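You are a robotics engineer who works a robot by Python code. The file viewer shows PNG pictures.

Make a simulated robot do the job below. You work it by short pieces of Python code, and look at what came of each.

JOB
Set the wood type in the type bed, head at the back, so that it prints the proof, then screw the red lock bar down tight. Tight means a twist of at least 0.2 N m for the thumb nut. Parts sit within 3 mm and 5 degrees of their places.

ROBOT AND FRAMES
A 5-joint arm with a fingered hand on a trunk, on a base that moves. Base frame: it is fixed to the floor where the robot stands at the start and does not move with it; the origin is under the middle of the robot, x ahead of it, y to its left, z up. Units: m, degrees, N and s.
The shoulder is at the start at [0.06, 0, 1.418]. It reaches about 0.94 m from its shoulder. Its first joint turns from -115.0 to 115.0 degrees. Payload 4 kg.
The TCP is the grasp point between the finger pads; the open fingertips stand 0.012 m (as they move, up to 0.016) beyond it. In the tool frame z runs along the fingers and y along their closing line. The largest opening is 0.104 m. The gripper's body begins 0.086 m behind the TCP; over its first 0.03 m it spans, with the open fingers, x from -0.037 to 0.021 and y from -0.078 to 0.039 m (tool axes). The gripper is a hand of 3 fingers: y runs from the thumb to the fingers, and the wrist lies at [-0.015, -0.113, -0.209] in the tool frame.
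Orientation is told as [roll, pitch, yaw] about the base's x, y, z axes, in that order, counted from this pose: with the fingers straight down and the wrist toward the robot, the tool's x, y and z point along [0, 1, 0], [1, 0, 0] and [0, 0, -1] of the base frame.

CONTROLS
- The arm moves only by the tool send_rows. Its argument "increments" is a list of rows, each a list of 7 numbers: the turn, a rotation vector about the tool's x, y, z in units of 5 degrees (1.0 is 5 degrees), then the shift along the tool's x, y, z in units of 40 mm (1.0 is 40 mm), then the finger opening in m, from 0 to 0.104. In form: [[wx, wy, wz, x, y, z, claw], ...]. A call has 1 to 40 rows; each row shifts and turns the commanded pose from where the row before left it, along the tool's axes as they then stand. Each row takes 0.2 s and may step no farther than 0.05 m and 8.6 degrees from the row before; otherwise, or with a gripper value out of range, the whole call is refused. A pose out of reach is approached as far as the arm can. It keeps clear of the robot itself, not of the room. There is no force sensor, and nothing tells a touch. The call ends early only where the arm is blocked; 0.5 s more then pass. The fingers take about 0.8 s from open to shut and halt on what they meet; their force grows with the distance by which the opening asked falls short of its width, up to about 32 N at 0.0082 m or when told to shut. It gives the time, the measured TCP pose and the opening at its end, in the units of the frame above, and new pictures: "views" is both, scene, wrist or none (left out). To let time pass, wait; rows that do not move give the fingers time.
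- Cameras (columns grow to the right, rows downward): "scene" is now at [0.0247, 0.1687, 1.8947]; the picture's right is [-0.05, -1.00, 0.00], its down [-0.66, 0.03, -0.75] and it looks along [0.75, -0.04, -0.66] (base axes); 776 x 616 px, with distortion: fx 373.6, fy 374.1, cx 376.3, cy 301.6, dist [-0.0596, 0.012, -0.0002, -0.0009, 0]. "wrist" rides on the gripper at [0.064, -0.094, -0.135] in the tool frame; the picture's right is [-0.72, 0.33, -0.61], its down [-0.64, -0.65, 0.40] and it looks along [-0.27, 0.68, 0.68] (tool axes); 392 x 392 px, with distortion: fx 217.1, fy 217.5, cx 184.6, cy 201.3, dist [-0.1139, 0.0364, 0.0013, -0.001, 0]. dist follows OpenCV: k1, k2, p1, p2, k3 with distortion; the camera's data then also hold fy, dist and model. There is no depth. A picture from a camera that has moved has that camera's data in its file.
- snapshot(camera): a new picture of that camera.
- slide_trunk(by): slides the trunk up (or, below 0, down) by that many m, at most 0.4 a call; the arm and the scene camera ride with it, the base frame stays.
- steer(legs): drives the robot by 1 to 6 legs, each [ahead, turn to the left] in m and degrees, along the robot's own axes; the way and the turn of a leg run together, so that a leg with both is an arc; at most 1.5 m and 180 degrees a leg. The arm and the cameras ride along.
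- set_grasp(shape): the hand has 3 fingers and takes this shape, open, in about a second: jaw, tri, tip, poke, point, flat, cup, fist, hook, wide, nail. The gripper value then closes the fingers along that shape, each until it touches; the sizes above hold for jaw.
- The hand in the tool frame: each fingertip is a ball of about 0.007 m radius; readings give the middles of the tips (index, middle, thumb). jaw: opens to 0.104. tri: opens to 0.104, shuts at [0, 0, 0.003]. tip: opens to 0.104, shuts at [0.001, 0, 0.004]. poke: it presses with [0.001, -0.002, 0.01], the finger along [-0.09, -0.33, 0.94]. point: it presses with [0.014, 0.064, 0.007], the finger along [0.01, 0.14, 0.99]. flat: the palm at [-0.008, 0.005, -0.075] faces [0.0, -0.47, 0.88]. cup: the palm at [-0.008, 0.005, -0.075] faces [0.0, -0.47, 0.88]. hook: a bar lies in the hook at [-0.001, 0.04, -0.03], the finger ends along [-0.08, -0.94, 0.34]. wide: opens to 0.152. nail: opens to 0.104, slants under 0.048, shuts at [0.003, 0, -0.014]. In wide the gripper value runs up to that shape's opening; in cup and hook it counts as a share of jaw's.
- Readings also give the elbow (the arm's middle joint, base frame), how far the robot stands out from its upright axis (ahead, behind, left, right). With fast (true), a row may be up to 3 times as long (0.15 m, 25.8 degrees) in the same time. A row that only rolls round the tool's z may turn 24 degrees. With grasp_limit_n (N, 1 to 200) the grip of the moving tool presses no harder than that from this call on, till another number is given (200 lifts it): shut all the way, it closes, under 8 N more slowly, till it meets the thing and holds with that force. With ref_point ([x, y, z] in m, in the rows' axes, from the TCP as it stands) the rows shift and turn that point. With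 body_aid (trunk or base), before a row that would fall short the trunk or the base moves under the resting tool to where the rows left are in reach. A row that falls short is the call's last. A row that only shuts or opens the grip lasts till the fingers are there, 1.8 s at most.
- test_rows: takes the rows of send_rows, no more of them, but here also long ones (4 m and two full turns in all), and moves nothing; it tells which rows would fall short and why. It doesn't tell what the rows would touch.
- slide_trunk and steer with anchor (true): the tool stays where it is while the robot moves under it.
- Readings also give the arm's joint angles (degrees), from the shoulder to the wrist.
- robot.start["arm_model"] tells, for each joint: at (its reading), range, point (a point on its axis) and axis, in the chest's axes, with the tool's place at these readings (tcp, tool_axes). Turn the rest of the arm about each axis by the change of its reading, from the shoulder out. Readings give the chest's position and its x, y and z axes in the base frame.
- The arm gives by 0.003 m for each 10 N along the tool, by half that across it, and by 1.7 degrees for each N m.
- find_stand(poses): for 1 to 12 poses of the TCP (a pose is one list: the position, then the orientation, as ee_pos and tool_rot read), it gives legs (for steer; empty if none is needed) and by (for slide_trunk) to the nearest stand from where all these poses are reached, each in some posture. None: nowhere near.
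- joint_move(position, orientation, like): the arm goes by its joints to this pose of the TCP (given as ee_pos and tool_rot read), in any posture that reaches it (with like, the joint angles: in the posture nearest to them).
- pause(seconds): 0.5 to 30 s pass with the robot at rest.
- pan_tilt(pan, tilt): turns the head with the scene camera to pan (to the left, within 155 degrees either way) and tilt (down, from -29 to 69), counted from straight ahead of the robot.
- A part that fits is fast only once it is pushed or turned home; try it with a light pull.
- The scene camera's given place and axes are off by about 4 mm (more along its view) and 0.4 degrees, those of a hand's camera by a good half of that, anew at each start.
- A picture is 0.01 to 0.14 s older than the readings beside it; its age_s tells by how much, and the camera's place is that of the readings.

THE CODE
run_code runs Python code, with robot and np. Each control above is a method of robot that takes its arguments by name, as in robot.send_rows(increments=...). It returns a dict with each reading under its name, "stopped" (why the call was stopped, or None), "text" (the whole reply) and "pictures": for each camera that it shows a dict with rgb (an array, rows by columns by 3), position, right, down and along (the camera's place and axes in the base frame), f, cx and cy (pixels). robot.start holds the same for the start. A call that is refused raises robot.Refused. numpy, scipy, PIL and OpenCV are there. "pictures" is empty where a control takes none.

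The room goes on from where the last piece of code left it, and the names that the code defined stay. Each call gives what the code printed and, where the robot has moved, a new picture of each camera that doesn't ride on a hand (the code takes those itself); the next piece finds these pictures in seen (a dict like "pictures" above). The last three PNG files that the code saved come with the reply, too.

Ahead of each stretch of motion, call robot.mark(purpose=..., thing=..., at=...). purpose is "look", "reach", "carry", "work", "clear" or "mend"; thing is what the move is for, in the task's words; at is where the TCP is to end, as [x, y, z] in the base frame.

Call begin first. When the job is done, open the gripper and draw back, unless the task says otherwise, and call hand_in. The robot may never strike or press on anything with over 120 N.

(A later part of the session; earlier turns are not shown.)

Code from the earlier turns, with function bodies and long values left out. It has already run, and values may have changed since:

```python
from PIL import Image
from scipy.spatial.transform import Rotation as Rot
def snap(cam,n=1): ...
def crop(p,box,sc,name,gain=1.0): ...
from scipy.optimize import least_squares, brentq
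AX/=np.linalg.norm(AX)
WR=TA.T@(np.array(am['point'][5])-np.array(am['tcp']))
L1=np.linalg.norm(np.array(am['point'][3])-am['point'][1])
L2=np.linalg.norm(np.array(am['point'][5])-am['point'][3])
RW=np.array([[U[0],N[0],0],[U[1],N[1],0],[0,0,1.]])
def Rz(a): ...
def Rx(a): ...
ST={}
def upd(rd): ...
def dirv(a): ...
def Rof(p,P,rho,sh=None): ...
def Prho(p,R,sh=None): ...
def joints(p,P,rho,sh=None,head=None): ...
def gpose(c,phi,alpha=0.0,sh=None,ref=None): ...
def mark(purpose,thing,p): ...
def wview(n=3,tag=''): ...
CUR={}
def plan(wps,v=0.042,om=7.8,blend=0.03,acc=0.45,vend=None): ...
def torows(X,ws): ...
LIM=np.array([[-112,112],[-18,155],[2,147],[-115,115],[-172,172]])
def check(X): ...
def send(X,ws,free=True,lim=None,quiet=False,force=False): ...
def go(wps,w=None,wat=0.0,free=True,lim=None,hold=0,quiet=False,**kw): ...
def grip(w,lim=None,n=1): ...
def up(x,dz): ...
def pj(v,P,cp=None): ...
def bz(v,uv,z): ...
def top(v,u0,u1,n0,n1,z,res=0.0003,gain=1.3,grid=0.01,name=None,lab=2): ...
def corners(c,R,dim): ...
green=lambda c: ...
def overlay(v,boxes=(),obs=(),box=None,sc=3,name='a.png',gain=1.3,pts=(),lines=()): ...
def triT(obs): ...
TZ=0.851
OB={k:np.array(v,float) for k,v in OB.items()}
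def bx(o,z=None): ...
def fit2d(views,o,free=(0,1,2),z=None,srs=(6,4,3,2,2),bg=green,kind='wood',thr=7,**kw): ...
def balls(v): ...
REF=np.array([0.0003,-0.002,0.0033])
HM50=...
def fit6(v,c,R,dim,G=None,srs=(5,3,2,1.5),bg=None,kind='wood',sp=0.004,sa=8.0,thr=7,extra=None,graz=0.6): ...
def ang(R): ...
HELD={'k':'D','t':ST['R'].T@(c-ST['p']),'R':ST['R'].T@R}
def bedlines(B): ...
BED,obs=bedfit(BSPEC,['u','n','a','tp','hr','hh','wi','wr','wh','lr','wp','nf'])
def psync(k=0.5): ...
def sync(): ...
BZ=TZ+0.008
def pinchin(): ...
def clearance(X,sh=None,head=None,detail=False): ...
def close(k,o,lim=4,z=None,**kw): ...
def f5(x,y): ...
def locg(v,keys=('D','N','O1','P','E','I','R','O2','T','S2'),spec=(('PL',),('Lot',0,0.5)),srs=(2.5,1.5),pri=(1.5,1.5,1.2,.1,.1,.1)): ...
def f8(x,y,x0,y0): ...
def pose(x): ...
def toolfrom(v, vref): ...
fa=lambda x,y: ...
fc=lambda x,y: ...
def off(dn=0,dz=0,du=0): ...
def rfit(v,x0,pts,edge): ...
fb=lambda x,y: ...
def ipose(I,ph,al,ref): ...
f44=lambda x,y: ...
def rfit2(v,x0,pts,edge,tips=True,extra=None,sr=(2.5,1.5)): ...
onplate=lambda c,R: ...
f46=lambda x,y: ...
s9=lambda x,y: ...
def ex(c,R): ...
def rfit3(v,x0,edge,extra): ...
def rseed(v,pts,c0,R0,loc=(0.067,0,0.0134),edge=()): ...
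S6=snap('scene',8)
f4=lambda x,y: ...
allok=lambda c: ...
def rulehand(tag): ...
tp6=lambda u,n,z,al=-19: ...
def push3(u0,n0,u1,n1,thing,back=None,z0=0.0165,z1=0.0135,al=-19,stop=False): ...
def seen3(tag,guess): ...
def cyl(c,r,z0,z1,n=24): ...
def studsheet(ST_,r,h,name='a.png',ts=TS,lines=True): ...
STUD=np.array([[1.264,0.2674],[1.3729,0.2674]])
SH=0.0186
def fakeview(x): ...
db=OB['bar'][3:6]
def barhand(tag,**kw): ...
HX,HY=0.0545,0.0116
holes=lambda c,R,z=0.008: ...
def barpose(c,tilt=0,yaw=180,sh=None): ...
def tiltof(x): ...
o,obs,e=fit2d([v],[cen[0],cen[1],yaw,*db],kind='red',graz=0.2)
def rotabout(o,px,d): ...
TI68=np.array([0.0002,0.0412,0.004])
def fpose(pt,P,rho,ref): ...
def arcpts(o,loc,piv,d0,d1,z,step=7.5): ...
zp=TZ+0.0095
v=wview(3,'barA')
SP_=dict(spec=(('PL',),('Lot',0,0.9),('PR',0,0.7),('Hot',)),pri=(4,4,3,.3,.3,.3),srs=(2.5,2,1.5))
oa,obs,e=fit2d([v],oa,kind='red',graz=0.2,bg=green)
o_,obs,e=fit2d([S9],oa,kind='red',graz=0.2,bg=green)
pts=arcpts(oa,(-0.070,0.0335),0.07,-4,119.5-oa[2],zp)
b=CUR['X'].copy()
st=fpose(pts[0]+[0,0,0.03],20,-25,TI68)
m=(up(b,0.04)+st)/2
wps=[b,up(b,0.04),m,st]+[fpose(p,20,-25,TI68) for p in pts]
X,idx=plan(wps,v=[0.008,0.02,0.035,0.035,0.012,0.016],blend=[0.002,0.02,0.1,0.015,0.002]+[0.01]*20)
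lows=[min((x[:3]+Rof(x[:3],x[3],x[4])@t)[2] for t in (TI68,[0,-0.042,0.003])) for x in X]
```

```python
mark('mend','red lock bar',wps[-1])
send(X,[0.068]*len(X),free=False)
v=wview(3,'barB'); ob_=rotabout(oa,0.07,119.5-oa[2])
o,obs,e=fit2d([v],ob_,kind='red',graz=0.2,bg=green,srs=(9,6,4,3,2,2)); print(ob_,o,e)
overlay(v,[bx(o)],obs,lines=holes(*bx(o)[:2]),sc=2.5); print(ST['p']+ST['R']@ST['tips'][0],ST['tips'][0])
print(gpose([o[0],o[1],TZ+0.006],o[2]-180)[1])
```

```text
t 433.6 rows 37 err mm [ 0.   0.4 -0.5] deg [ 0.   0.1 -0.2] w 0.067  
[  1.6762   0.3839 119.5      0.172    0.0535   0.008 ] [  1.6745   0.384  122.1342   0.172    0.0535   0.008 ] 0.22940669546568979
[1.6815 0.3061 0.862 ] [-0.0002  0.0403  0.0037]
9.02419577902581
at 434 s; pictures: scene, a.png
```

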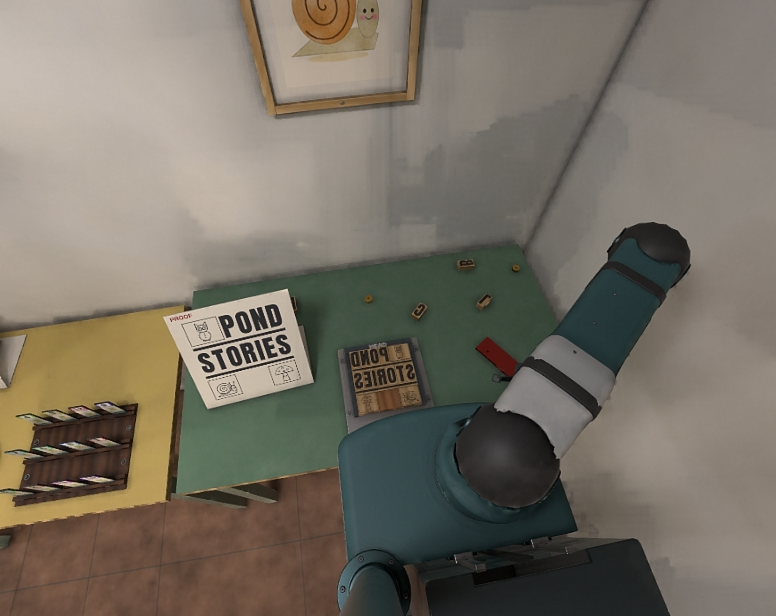

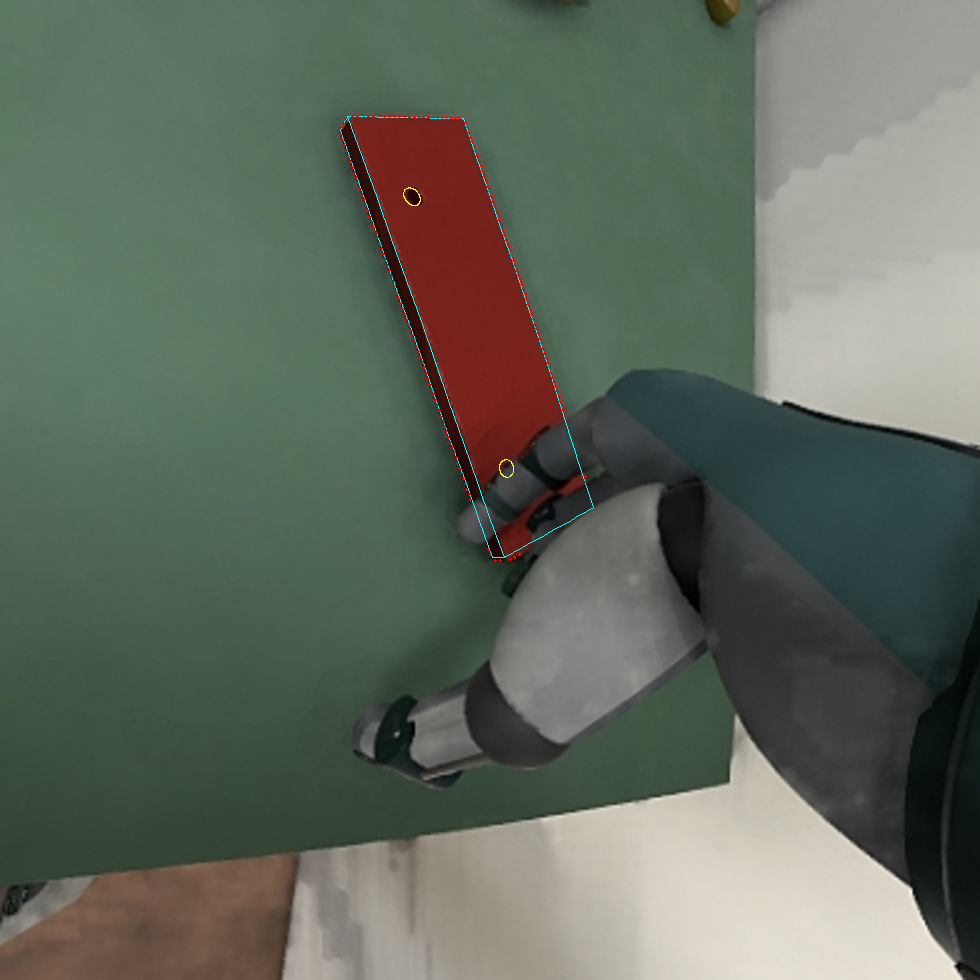

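```python
OB['bar']=o.copy()
g,th=gpose([o[0],o[1],TZ+0.007],o[2]-180,-0.9); mark('reach','red lock bar',g)
b=CUR['X'].copy(); b[:3]+=0.006*dirv(o[2])+[0,0,0.003]
pre=up(g,0.025); wps=[b,up(b,0.03),pre]
X,idx=plan(wps,v=[0.008,0.02,0.03],blend=[0.002,0.015]); print(np.round([min((x[:3]+Rof(x[:3],x[3],x[4])@t)[2] for t in (TI68,[0,-0.042,0.003])) for x in X],3))
send(X,[0.068]*len(X),free=True)
v=wview(3,'prebar2')
c,R,obs,e,sd=fit6(v,*bx(o),kind='red',bg=green,sp=[0.003,0.003,0.004],sa=[0.3,0.3,3],graz=0.2); print(c,ang(R),e,sd)
overlay(v,[(c,R,db)],obs,lines=holes(c,R),sc=2.5)
```

```text
[0.864 0.873 0.89  0.893 0.892 0.89  0.888 0.886 0.885 0.884]
t 436.0 rows 10 err mm [ 0.3  2.  -1.5] deg [-0.1  0.2 -0.1] w 0.0677  
[1.6741 0.3832 0.8544] [121.9998   0.2103   0.2524] 0.07370704132505365 [0.1064 0.0871 0.1439 0.2063 0.1883 0.0923]
at 436 s; pictures: scene, a.png
```

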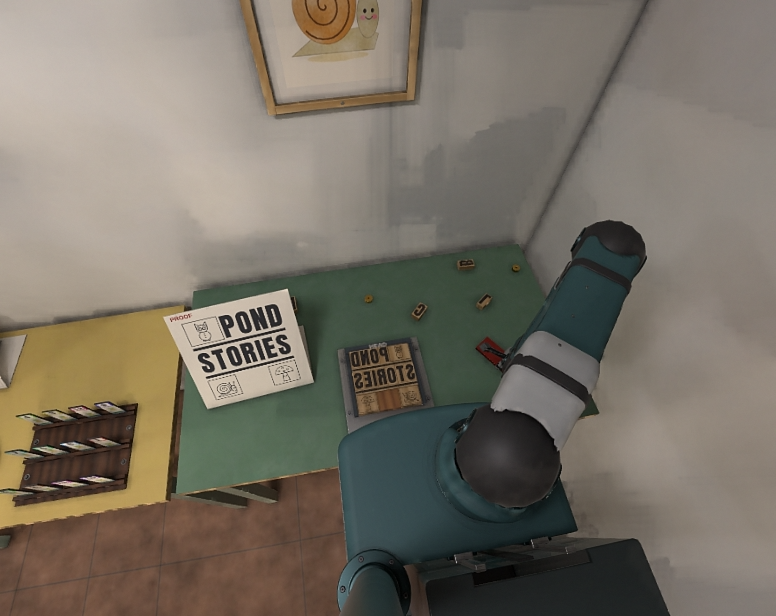

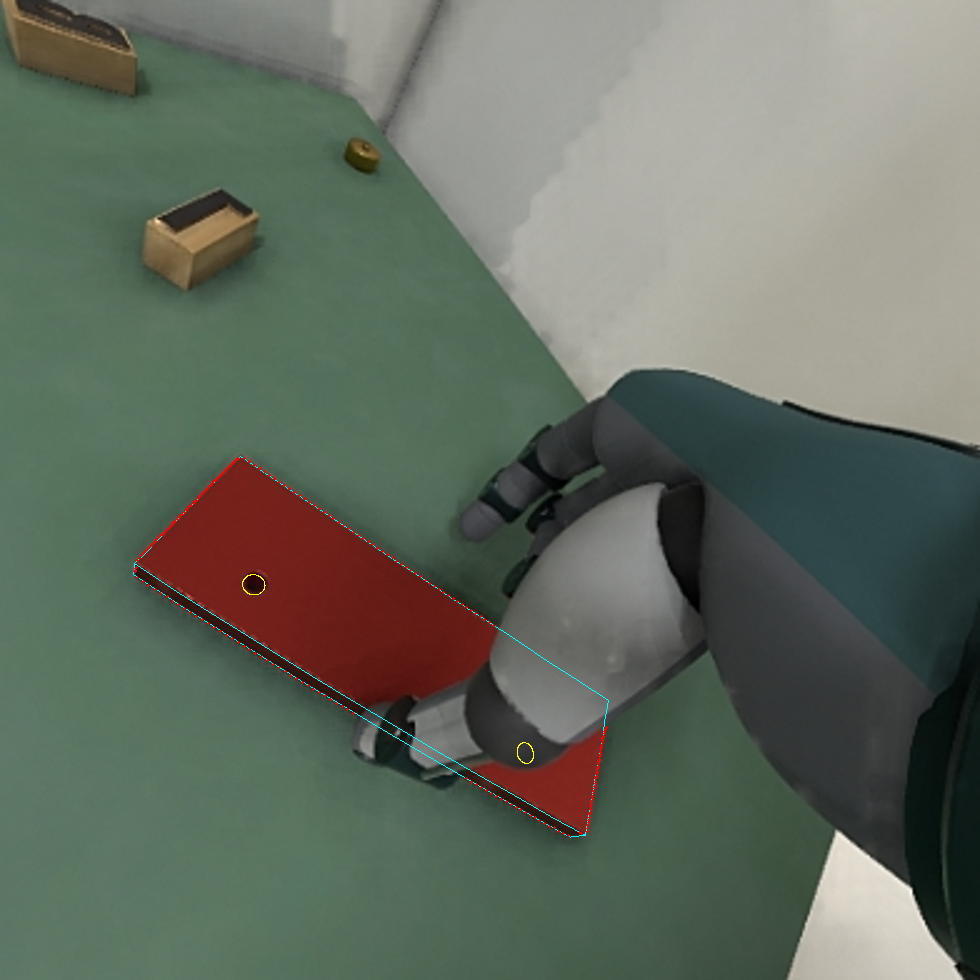

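```python
OB['bar'][:3]=[c[0],c[1],ang(R)[0]]
g,th=gpose([c[0],c[1],0.8552],ang(R)[0]-180,-0.9)
g[:2]+=0.0012*dirv(ang(R)[0])[:2]
go([up(g,0.010),g],v=[0.01,0.004],blend=0.003,free=False)
v=wview(3,'bardown')
c,R,obs,e,sd=fit6(v,c,R,db,kind='red',bg=green,sp=[0.003,0.003,0.004],sa=[0.3,0.3,3],graz=0.2); print(c,ang(R),e)
for i in (0,2): print(((R.T@(ST['p']+ST['R']@ST['tips'][i]-c))*1e3).round(1),(ST['p']+ST['R']@ST['tips'][i])[2],ST['tips'][i])
overlay(v,[(c,R,db)],lines=balls(v),box=(120,180,240,320),sc=7,gain=1.8)
```

```text
t 437.9 rows 7 err mm [-0.7  1.1  2.6] deg [-0.3  0.2  0.2] w 0.067  
[1.673  0.3838 0.8532] [122.2115   0.1837   0.246 ] 0.073501559050601
[ -0.3 -41.8   4.7] 0.8577371522557813 [-0.0002  0.0403  0.0037]
[-0.6 41.   4.6] 0.8579403692242693 [-0.0003 -0.0425  0.0026]
at 438 s; pictures: scene, a.png
```

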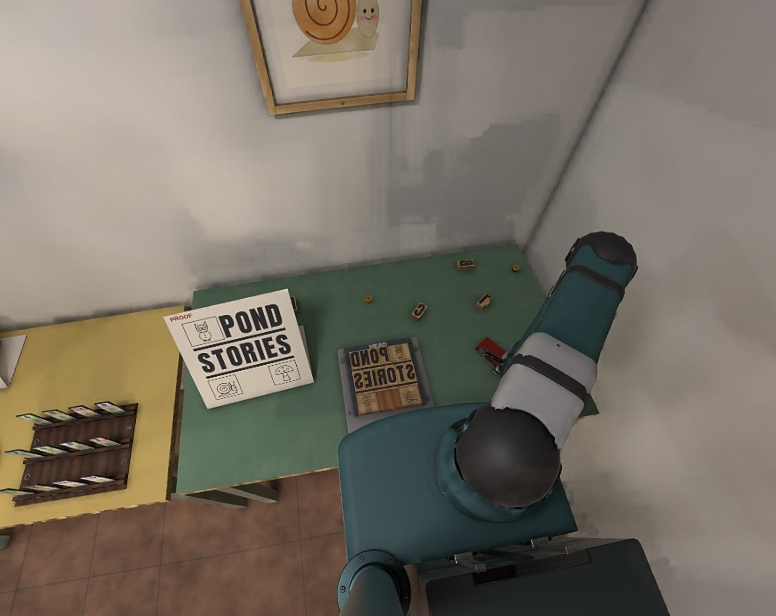

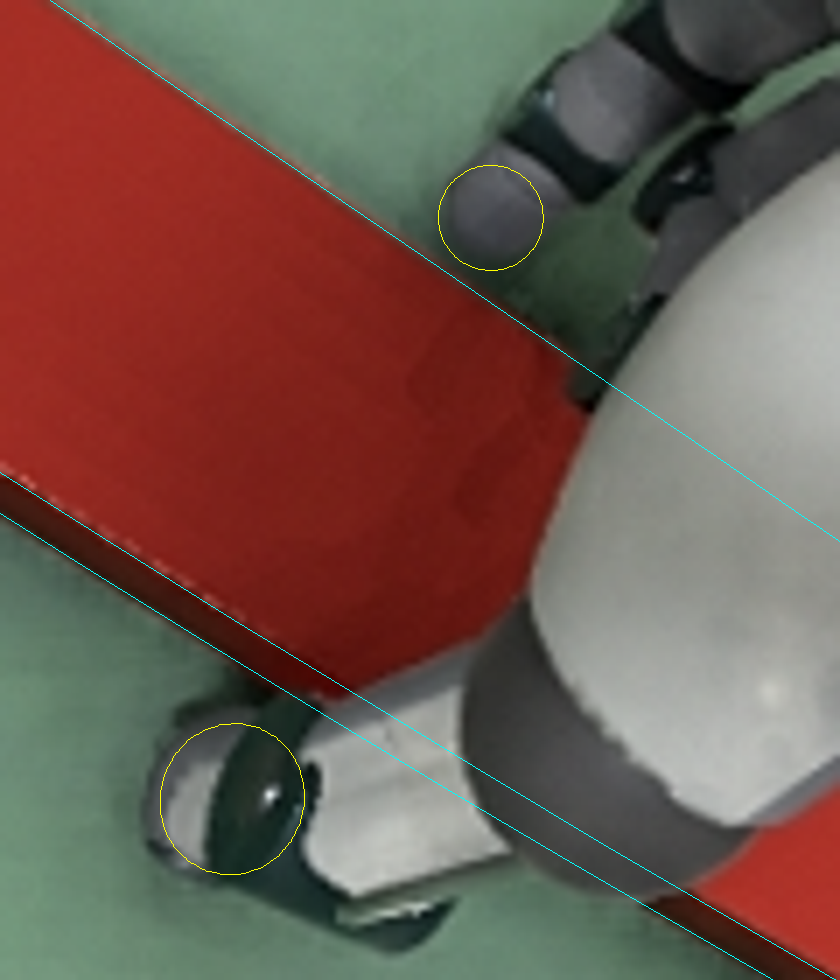

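```python
import inspect
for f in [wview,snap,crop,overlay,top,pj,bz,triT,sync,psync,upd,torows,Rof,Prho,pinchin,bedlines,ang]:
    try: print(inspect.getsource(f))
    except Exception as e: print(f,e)
print(REF,AX,WR,LIM,L1,L2,BED,SP_,c,ang(R),db, RW)
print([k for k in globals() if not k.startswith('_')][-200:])
```

```text
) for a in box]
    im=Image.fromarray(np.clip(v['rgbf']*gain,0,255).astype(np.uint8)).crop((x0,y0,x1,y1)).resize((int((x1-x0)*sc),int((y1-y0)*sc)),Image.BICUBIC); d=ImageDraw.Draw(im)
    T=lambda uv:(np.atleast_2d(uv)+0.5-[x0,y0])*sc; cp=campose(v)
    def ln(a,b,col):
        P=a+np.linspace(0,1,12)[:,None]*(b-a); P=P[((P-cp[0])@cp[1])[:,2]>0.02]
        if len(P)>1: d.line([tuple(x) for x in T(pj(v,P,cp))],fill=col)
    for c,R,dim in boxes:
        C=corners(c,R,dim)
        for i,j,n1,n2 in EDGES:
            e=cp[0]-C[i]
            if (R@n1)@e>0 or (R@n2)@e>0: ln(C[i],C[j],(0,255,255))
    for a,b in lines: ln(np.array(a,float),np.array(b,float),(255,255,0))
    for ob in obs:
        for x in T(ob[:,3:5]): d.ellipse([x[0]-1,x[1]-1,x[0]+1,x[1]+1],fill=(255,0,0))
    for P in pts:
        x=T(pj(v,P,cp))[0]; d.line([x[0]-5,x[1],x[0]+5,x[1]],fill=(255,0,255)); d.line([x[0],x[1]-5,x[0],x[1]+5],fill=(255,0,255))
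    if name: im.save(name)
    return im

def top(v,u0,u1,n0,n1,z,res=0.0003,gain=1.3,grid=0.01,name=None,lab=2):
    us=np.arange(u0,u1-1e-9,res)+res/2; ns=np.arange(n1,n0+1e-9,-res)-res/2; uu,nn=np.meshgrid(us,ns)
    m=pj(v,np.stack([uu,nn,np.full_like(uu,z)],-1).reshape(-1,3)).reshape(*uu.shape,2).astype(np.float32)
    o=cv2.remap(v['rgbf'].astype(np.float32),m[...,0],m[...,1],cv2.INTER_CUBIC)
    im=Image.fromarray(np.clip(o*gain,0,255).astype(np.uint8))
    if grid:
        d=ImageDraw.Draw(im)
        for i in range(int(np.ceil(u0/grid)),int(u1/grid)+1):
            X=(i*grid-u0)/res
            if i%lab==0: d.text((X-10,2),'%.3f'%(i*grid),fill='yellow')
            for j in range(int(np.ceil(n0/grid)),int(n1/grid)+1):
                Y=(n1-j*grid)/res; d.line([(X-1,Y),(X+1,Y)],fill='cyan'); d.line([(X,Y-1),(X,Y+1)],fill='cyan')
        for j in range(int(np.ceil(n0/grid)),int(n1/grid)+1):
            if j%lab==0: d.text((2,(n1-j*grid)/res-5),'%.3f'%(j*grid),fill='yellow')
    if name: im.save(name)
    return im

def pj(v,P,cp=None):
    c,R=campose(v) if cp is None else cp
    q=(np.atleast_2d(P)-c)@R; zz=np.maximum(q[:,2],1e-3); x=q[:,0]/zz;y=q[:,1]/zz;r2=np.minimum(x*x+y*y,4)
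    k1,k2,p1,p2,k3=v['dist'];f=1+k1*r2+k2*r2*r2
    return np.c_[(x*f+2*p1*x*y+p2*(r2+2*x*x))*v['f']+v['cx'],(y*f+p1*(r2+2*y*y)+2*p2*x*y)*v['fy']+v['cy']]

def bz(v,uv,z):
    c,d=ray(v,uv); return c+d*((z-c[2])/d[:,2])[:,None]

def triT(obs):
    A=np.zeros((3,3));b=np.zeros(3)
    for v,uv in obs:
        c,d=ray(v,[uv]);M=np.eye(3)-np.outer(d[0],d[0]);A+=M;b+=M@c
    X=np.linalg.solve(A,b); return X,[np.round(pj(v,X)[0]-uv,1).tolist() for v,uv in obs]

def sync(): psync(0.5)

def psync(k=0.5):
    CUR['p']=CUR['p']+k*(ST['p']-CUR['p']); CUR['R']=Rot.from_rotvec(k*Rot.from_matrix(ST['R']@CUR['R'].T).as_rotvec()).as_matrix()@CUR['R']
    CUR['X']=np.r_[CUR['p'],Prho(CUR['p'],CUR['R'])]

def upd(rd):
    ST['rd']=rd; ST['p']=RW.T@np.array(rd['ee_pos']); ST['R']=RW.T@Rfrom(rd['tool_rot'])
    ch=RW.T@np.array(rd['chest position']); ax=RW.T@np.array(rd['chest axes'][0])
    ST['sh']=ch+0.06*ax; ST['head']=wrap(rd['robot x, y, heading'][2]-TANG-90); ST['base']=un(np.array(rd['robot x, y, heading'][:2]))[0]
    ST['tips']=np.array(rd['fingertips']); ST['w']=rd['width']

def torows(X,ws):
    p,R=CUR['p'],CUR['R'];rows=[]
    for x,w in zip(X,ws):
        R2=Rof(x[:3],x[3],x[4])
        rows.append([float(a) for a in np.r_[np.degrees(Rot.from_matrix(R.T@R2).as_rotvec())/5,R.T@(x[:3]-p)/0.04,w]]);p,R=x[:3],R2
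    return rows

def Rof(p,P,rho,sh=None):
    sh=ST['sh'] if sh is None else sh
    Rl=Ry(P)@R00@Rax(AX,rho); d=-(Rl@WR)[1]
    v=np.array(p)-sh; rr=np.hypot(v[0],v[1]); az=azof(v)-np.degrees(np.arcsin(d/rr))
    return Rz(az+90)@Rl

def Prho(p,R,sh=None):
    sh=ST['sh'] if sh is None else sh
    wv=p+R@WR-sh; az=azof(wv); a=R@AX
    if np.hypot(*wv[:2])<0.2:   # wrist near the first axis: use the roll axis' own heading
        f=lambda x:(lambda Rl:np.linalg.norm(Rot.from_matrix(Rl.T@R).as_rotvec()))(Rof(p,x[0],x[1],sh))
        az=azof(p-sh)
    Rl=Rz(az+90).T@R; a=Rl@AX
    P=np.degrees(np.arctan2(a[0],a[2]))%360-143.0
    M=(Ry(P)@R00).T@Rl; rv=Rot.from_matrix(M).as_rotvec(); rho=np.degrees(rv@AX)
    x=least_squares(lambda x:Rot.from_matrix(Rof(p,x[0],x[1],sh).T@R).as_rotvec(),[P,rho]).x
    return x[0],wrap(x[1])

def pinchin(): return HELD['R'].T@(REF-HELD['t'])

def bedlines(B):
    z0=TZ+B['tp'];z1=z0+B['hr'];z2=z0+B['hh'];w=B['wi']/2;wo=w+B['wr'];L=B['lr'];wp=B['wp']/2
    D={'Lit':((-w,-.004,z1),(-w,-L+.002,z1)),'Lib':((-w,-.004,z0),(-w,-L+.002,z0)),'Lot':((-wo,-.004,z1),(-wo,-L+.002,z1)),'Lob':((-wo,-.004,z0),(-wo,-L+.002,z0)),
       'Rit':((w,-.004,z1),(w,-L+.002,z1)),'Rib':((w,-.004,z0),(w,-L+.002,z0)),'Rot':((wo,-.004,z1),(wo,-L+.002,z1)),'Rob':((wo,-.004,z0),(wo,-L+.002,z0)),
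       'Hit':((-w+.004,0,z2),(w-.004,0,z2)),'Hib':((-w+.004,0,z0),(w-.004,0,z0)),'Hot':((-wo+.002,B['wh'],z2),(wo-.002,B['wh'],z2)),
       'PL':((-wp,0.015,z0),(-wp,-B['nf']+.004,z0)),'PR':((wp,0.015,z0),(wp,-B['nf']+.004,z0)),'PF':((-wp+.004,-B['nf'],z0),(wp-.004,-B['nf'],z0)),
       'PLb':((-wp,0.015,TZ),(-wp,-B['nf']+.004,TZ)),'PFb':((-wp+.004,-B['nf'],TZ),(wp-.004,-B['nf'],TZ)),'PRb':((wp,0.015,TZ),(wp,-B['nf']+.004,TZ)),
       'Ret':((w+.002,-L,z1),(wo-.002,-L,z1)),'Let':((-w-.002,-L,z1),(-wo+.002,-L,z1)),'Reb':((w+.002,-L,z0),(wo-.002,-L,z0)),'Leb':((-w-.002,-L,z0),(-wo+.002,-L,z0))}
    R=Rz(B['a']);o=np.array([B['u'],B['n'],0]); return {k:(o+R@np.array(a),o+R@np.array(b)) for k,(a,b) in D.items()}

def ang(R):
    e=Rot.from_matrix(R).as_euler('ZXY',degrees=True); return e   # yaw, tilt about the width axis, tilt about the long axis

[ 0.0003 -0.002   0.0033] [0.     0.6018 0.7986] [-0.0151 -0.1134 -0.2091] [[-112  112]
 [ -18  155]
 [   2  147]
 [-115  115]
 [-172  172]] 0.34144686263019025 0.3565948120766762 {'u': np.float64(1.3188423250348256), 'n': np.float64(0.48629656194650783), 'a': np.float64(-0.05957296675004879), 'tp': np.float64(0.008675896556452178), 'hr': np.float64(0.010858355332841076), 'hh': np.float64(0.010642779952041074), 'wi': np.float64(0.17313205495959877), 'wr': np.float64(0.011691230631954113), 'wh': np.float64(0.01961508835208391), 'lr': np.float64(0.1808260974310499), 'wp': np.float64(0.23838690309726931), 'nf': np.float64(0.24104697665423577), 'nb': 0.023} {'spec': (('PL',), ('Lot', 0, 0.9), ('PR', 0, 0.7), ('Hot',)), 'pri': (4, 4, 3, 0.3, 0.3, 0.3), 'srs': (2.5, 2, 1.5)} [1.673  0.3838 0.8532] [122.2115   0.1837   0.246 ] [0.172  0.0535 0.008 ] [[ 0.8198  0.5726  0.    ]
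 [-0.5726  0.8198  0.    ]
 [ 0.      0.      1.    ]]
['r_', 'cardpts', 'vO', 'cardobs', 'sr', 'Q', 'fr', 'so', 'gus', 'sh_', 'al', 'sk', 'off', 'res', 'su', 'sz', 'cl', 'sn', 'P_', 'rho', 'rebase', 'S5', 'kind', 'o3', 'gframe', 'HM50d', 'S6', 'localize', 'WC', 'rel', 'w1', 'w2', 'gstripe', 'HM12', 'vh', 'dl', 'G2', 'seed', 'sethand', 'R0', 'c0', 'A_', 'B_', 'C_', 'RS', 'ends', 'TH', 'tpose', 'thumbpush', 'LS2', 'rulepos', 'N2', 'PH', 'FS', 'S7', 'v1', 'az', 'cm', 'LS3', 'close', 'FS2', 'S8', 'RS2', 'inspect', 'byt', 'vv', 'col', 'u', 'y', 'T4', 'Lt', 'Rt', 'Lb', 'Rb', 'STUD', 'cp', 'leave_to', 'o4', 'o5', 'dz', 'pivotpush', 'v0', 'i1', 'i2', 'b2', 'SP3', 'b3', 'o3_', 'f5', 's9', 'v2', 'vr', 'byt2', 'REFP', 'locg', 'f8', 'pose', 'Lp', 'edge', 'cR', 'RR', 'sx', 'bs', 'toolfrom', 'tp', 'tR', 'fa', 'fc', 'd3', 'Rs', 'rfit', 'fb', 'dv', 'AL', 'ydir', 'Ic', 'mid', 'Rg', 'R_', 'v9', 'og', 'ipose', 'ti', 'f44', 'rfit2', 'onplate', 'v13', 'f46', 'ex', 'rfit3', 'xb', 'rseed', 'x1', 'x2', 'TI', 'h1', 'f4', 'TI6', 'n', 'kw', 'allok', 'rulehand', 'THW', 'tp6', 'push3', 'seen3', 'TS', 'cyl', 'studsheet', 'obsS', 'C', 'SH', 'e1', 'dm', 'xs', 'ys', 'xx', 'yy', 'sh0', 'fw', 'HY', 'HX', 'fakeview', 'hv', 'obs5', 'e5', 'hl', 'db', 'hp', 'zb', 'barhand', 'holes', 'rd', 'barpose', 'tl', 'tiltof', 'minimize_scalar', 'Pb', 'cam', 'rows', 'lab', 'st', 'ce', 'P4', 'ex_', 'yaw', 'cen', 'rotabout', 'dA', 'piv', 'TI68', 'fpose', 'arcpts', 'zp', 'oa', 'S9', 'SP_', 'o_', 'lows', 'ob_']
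at 438 s; pictures: none, as the robot has not moved
```

```python
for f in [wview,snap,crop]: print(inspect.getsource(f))
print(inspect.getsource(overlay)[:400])
S=snap('scene',4) if 'cam' in inspect.signature(snap).parameters or True else None
Image.fromarray(np.clip(S['rgbf']*1.2,0,255).astype(np.uint8)).resize((1164,924),Image.BICUBIC).save('a.png')
```

```text
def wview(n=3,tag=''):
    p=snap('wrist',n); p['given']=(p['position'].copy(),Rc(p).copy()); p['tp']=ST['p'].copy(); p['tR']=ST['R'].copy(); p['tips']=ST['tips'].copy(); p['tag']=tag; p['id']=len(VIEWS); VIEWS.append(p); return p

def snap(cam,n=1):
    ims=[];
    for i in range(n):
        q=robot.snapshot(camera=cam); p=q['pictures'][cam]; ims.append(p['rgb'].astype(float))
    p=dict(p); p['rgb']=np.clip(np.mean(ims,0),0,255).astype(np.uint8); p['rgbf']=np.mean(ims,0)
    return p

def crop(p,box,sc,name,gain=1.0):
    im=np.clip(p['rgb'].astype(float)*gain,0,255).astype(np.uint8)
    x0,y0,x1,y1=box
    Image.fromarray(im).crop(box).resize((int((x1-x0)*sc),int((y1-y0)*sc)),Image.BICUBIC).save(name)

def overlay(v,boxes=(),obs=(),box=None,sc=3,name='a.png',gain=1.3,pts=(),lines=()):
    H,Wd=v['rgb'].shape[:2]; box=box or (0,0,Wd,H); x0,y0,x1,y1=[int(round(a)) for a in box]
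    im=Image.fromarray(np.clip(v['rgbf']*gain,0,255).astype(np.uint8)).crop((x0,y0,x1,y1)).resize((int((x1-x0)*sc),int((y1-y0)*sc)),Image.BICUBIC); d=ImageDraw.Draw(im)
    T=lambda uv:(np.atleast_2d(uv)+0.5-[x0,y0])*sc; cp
at 438 s; pictures: a.png
```

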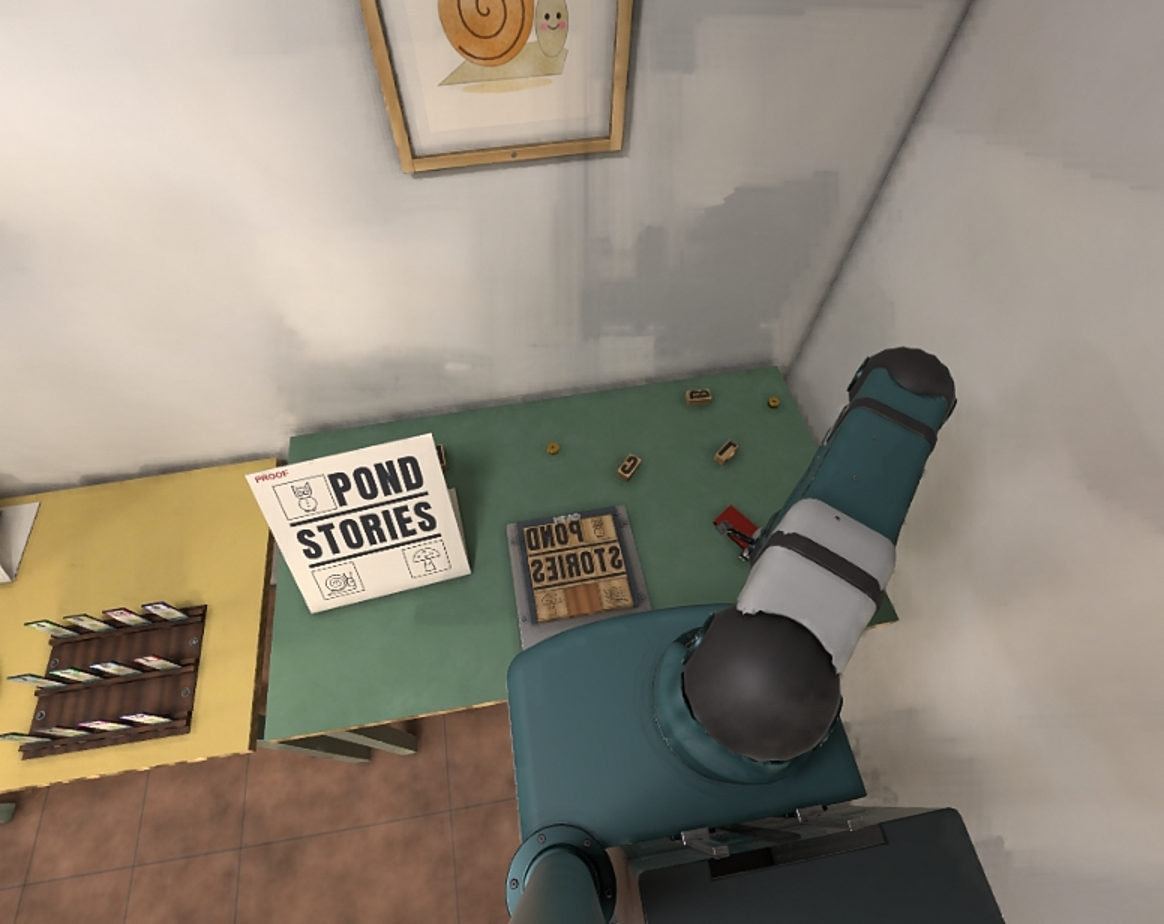

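```python
cb0,Rb0=c.copy(),R.copy()
mark('reach','red lock bar',ST['p'])
grip(0.0,lim=12)
print(ST['tips'])
v=wview(3,'bg1'); overlay(v,[(cb0,Rb0,db)],lines=holes(cb0,Rb0)+balls(v),sc=2.5,gain=1.4)
```

```text
grip t 439.2 w 0.052 tips [0.0004, 0.0263, 0.0036] [0.0002, -0.0388, 0.0031] dp [-1.5 -0.6  3. ]
[[ 0.0004  0.0263  0.0036]
 [-0.0093 -0.0036 -0.0494]
 [ 0.0002 -0.0388  0.0031]]
at 439 s; pictures: scene, a.png
```

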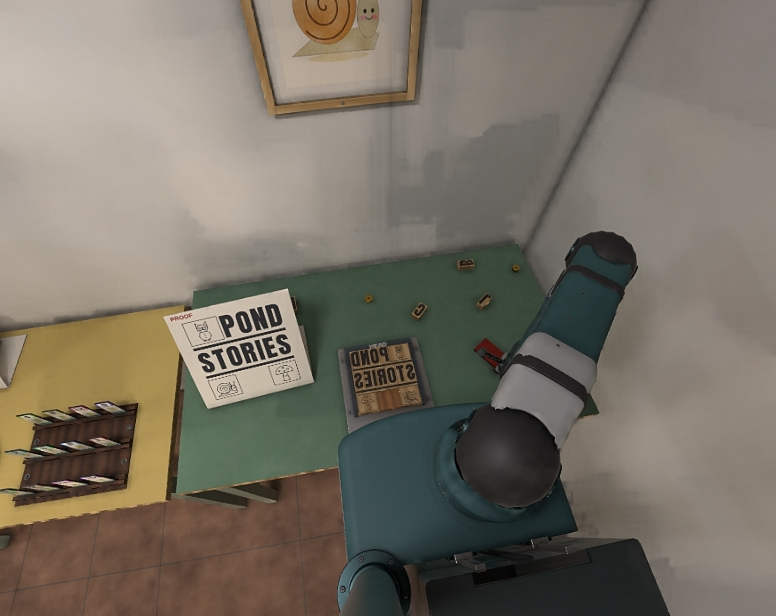

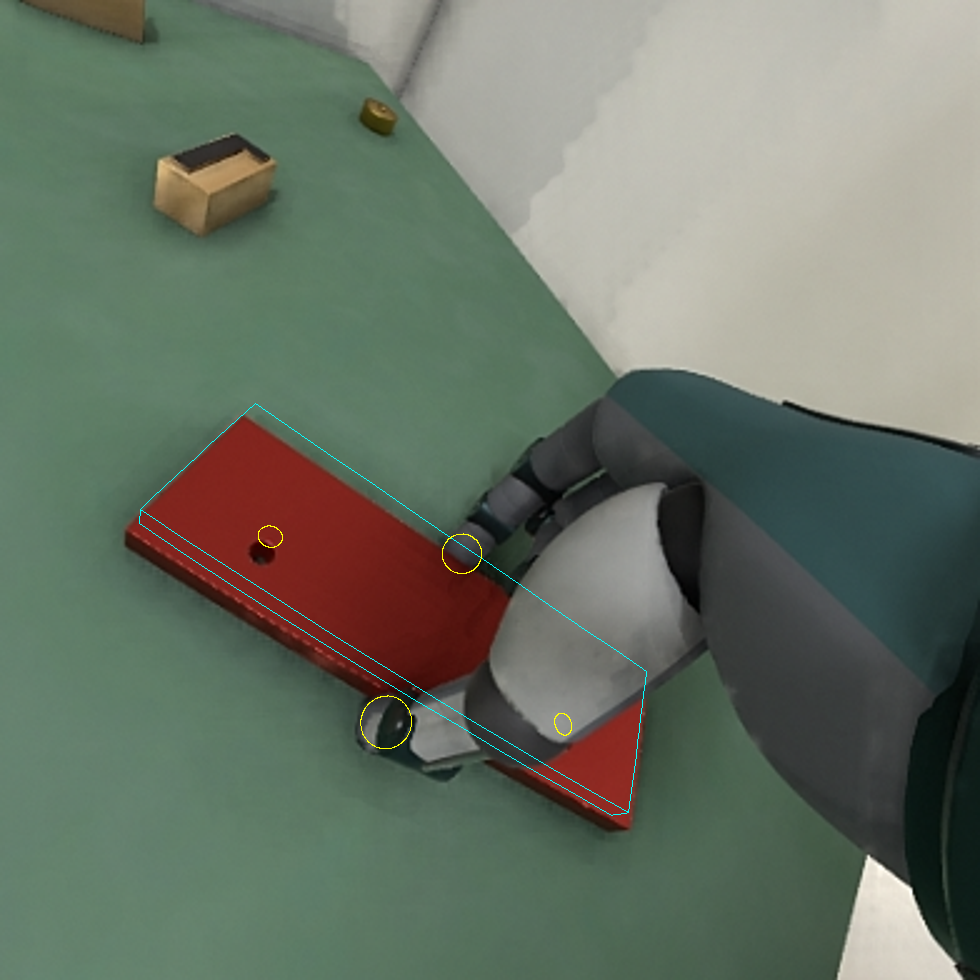

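```python
grip(0.0,lim=13,n=2)
cg=cb0+Rb0@np.array([0,0.0062,0])
HELD.update(k='bar',t=ST['R'].T@(cg-ST['p']),R=ST['R'].T@Rb0)
green=v['rgbf'][150:170,20:60].reshape(-1,3).mean(0); print(green)
v,c,R=barhand('bg2',bg=green)
overlay(v,[(c,R,db)],lines=holes(c,R)+balls(v),box=(30,140,280,350),sc=4,gain=1.5)
```

```text
grip t 440.1 w 0.0472 tips [0.0018, 0.0247, 0.0041] [-0.0002, -0.0385, 0.0029] dp [-1.7 -0.9  2.9]
[68.7225 90.2025 74.1683]
Traceback (most recent call last):
  File "code185", line 5, in barhand
    v,c,R=inhand(tag,kind='red',show=False,graz=0.2,**kw)
          ~~~~~~^^^^^^^^^^^^^^^^^^^^^^^^^^^^^^^^^^^^^^^^^
  File "code24", line 10, in inhand
    c,R,obs,e,sd=fit6(v,c,R,dim,G=GL.get(k),**kw)
                 ~~~~^^^^^^^^^^^^^^^^^^^^^^^^^^^^
  File "code23", line 11, in fit6
    c,R=pose(x); ob=boxobs(v,c,R,dim,sr=sr,bg=bg,kind=kind,thr=thr,step=1.0,graz=graz); og=gobs(v,c,R,G,min(sr,3)) if G is not None else np.zeros((0,8))
                    ~~~~~~^^^^^^^^^^^^^^^^^^^^^^^^^^^^^^^^^^^^^^^^^^^^^^^^^^^^^^^^^^^^
  File "code16", line 47, in boxobs
    o=q+2.5*nr; col=np.stack([map_coordinates(v['rgbf'][...,k],[o[:,1],o[:,0]],order=1,mode='nearest') for k in range(3)],1); ok&=bg(col)
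                                                                                                                                  ~~^^^^^
TypeError: 'numpy.ndarray' object is not callable
at 440 s; pictures: scene
```

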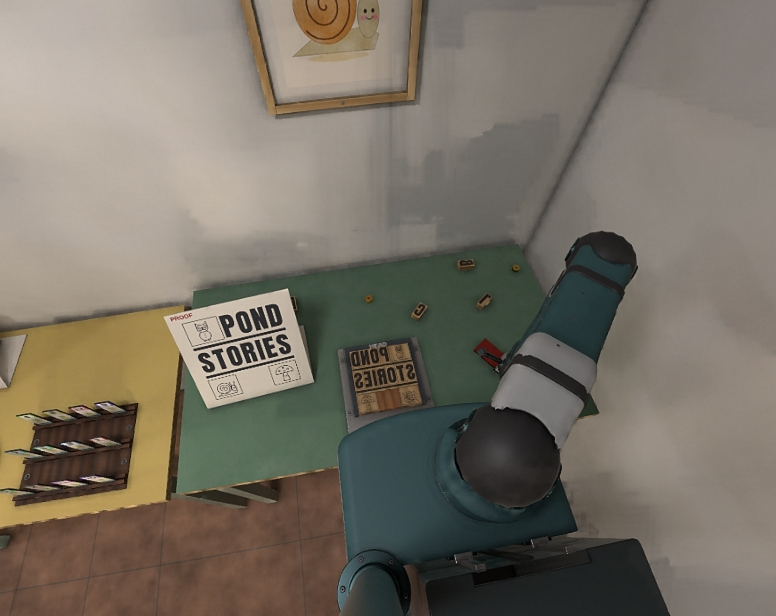

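```python
green=lambda col:(col[:,1]>col[:,0]*1.08)&(col[:,1]>col[:,2]*1.03)
v,c,R=barhand('bg2',bg=green)
overlay(v,[(c,R,db)],lines=holes(c,R)+balls(v),box=(30,140,280,350),sc=4,gain=1.5)
```

```text
bar at [1.6673 0.3792 0.8534] yaw,tilts [122.8   0.    0.3] rms 0.07 n [232, 0] sd [0.1 0.1 0.1 0.2 0.2 0.1] pinch in block [-0.2 -4.8  4.7]
tips local [array([  1.1, -31.5,   4.3]), array([-0.4, 31.8,  4.8])] [[0.0018, 0.0247, 0.0041], [-0.0002, -0.0385, 0.0029]]
at 440 s; pictures: a.png
```

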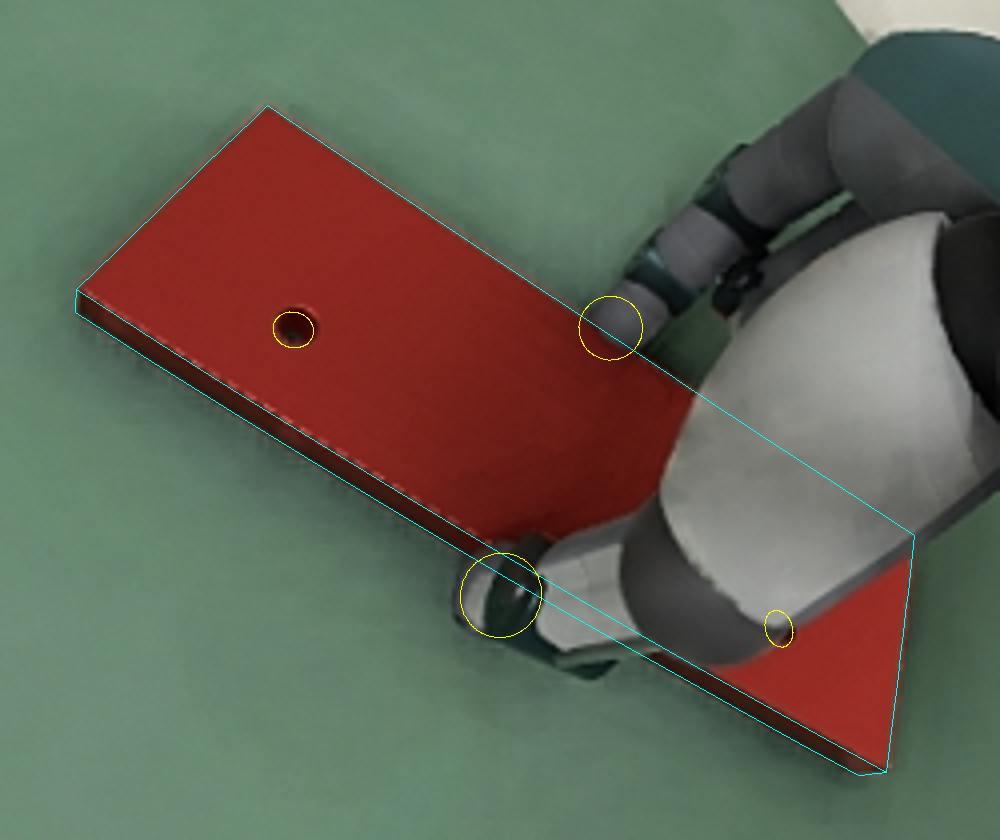

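```python
def barpose(c,tilt=0,yaw=180,sh=None):
    Rt=Rz(yaw)@Rot.from_euler('x',-tilt,degrees=True).as_matrix(); Rd=Rt@HELD['R'].T; p0=np.array(c)-Rd@HELD['t']
    def fr(x):
        R=Rof(x[:3],x[3],x[4],sh); e=np.degrees(Rot.from_matrix(Rt.T@R@HELD['R']).as_rotvec())
        return np.r_[(x[:3]+R@HELD['t']-c)*1e4,e*[3,0.1,10]]
    x=least_squares(fr,np.r_[p0,-10,18],x_scale=[.001,.001,.001,1,1]).x
    return x,ang(Rof(x[:3],x[3],x[4],sh)@HELD['R'])
for tl in (0,4,6,8):
    X_,a_=barpose((1.3185,0.2765,BZ+0.034),tl); print(tl,X_.round(4),a_.round(1),joints(X_[:3],X_[3],X_[4])[0].round(1))
# the way: level all along?
cs=[(1.667,0.379,TZ+0.02),(1.62,0.36,TZ+0.045),(1.5,0.32,TZ+0.052),(1.38,0.288,TZ+0.05),(1.3185,0.2765,BZ+0.034)]
for cc,yw in zip(cs,(123,128,148,170,180)):
    X_,a_=barpose(cc,0,yw); print(X_.round(4),a_.round(1),joints(X_[:3],X_[3],X_[4])[0].round(1))
```

```text
0 [ 1.3198  0.2832  0.9029 -1.7054 17.8424] [-180.     0.    -1.6] [-15.1  93.  136.6 -88.4  17.8]
4 [ 1.3199  0.2827  0.9033 -5.8136 17.8075] [-180.    -4.    -2.5] [-15.1  96.4 135.7 -95.   17.8]
6 [ 1.32    0.2824  0.9035 -7.8633 17.7641] [-180.   -6.   -3.] [-15.1  98.1 135.1 -98.1  17.8]
8 [ 1.32    0.2821  0.9037 -9.9098 17.7032] [-180.    -8.    -3.4] [ -15.1   99.8  134.4 -101.2   17.7]
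[ 1.6732  0.3818  0.8803 -1.2769 14.6764] [123.   -0.    0.5] [ 44.4  80.6 113.9 -52.8  14.7]
[ 1.6258  0.3635  0.9053 -1.0357 12.5024] [128.   -0.    1.8] [ 41.1  77.7 123.7 -59.5  12.5]
[ 1.5038  0.3256  0.9123 -0.5571  5.8744] [148.   -0.    5.9] [ 26.3  83.2 135.  -75.8   5.9]
[ 1.3818  0.2945  0.9103 -0.8499 10.4883] [170.   -0.    3.1] [  0.7  90.8 138.3 -87.   10.5]
[ 1.3198  0.2832  0.9029 -1.7054 17.8424] [-180.     0.    -1.6] [-15.1  93.  136.6 -88.4  17.8]
at 440 s; pictures: none, as the robot has not moved
```

```python
Xh,a_=barpose((1.3185,0.2715,BZ+0.031),6); print(Xh,a_)
X0=CUR['X'].copy()
def mix(f,z):
    x=X0+(Xh-X0)*f; x[2]=z; return x
wps=[mix(0.005,X0[2]+0.025),mix(0.12,0.911),mix(0.85,0.912),Xh]
Xs,_=plan(wps,v=[0.02,0.035,0.04,0.025],blend=0.025)
for x in Xs:
    R_=Rof(x[:3],x[3],x[4]); C=corners(x[:3]+R_@HELD['t'],R_@HELD['R'],db); print(x.round(3),ang(R_@HELD['R']).round(1),'low %.4f'%(C[:,2].min()-BZ),'left %.3f'%C[:,0].min())
print(clearance(Xs),check(Xs)[1].any())
```

```text
[ 1.32    0.2774  0.9005 -7.921  18.1007] [-179.9998   -5.9991   -3.2021]
[ 1.675  0.383  0.867 -1.872 14.869] [122.8  -0.6   0.2] low -0.0023 left 1.599
[ 1.668  0.381  0.885 -1.992 14.933] [123.2  -0.7   0.2] low 0.0154 left 1.592
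[ 1.645  0.374  0.902 -2.371 15.135] [124.6  -1.   -0. ] low 0.0323 left 1.568
[ 1.613  0.365  0.911 -2.915 15.426] [127.   -1.5  -0.3] low 0.0406 left 1.534
[ 1.576  0.353  0.911 -3.555 15.768] [130.4  -2.1  -0.7] low 0.0401 left 1.494
[ 1.538  0.342  0.911 -4.204 16.115] [134.5  -2.7  -1. ] low 0.0393 left 1.453
[ 1.5    0.331  0.912 -4.853 16.461] [139.6  -3.3  -1.4] low 0.0386 left 1.412
[ 1.462  0.32   0.912 -5.501 16.808] [145.9  -3.8  -1.8] low 0.0379 left 1.371
[ 1.424  0.308  0.912 -6.14  17.149] [153.4  -4.4  -2.1] low 0.0372 left 1.332
[ 1.392  0.299  0.912 -6.691 17.444] [160.9  -4.9  -2.5] low 0.0365 left 1.299
[ 1.368  0.292  0.91  -7.099 17.662] [166.9  -5.3  -2.7] low 0.0341 left 1.276
[ 1.345  0.285  0.906 -7.498 17.875] [173.2  -5.6  -2.9] low 0.0294 left 1.254
[ 1.326  0.279  0.902 -7.815 18.044] [178.3  -5.9  -3.1] low 0.0249 left 1.238
[ 1.32   0.277  0.901 -7.921 18.101] [-180.    -6.    -3.2] low 0.0234 left 1.233
{'table': 0.01, 'wall': 0.403, 'card': 0.221, 'rwall': 0.209} False
at 440 s; pictures: none, as the robot has not moved
```

```python
mark('carry','red lock bar',Xh)
rd=go(wps,v=[0.02,0.035,0.04,0.025],blend=0.025)
v=wview(2,'bh1'); v['mask']=HM50
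c=ST['p']+ST['R']@HELD['t']; R=ST['R']@HELD['R']
print(ST['tips'],ST['w'])
overlay(v,[(c,R,db)],lines=holes(c,R)+balls(v)+sum([cyl(s,0.003,BZ,BZ+SH) for s in STUD],[]),sc=2.7,gain=1.5)
```

```text
t 443.4 rows 14 err mm [ 0.4 -0.9 -1.3] deg [-0.  -0.1  0.2] w 0.0454  
[[-0.0006  0.0281  0.0048]
 [-0.0088 -0.0029 -0.0585]
 [ 0.0007 -0.0351  0.0036]] 0.0454
at 443 s; pictures: scene, a.png
```

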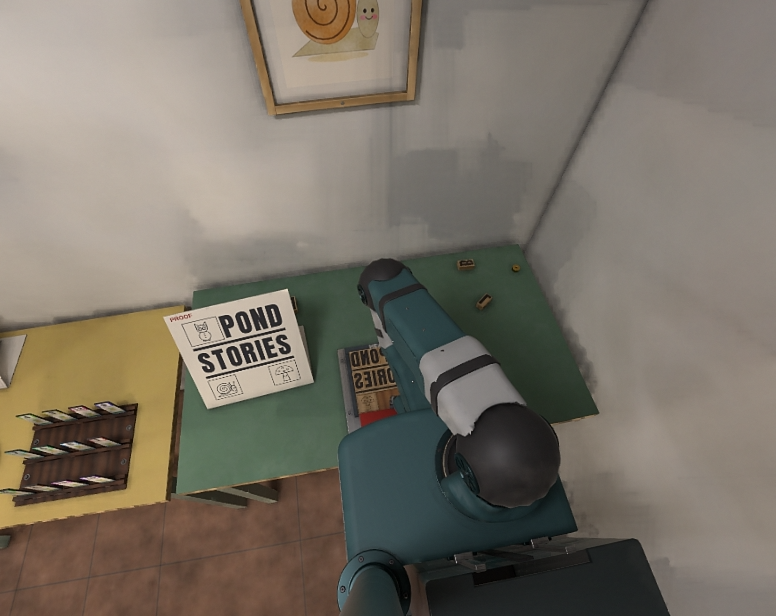

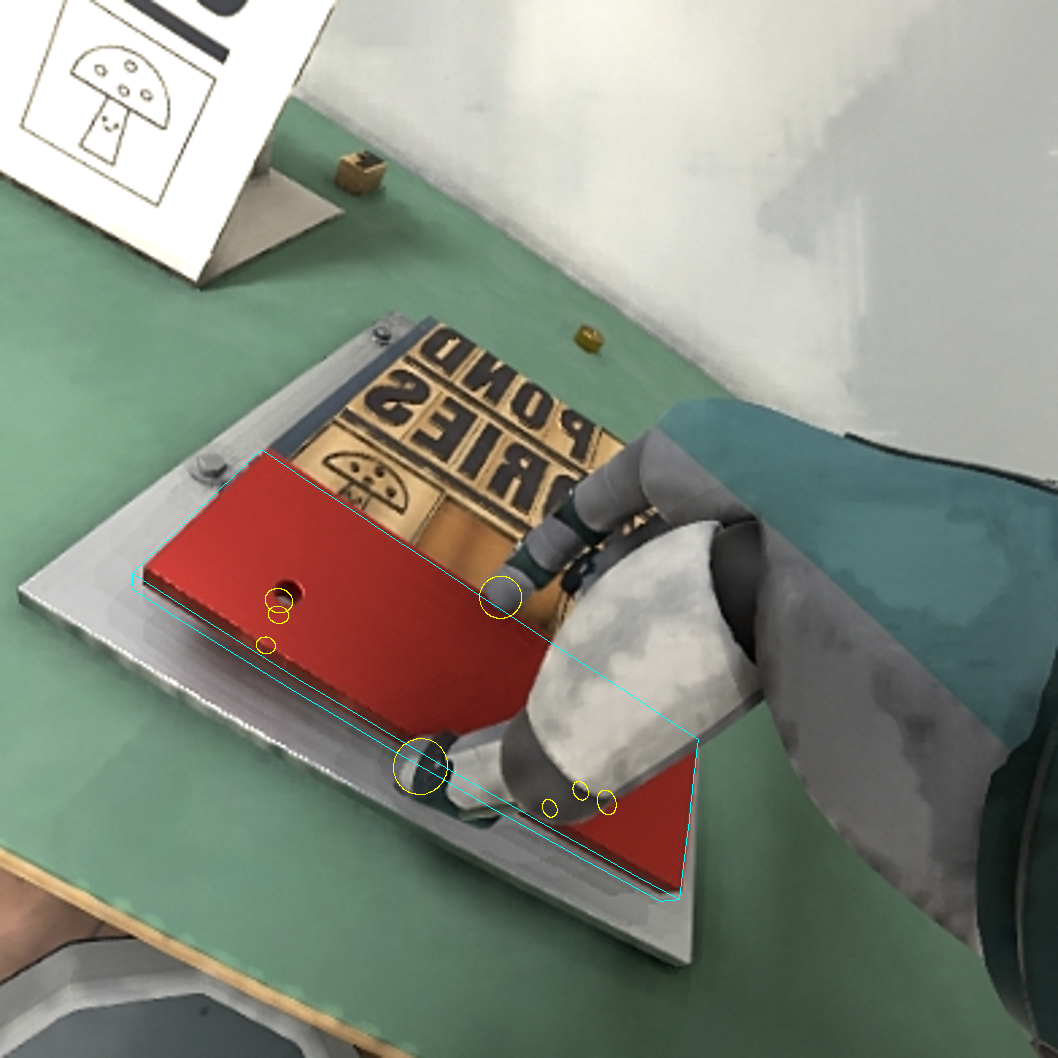

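```python
HELD['t']=HELD['t']+np.array([-0.0007,0.0034,0.0007])
v=wview(2,'bh2'); v['mask']=HM50
locg(v,keys=('D','N','O1','P','E','I','R','S2'),spec=(('PL',),('PF',),('Lot',0,0.6),('PR',0.85,1)),srs=(3,2.5,1.5))
def barfit(v,c,R,srs=(5,3,2,1.5),sp=(0.003,0.003,0.002),sa=(3,5,3)):
    c,R,obs,e,sd=fit6(v,c,R,db,kind='red',graz=0.2,srs=srs,sp=list(sp),sa=list(sa))
    print('bar',c.round(4),'z-BZ %.1f'%((c[2]-BZ)*1e3),ang(R).round(1),'rms %.2f'%e,len(obs[0]),'sd',sd.round(1))
    for sx,s in zip((1,-1),STUD):
        h=c+R@np.array([sx*HX,HY,0]); print('  hole underside - stud top (mm)',((h-np.r_[s,BZ+SH])*1e3).round(1))
    return c,R,obs
c=v['tp']+v['tR']@HELD['t']+v['d'][:3]; R=v['tR']@HELD['R']
c,R,obs=barfit(v,c,R)
overlay(v,[(c,R,db)],obs,lines=holes(c,R)+sum([cyl(s,0.003,BZ+SH,BZ+SH) for s in STUD],[])+list(bedlines(BED).values()),box=(0,110,290,370),sc=3.6,gain=1.3)
```

```text
view shift [ 0.79  4.46 -0.08 -0.11 -0.04  0.01]
bar [1.3179 0.2823 0.8877] z-BZ 26.7 [178.   -2.2   1.2] rms 0.32 208 sd [0.2 0.1 0.2 0.3 0.3 0.2]
  hole underside - stud top (mm) [-1.   5.2  6.4]
  hole underside - stud top (mm) [-1.   1.3  8.8]
at 443 s; pictures: a.png
```

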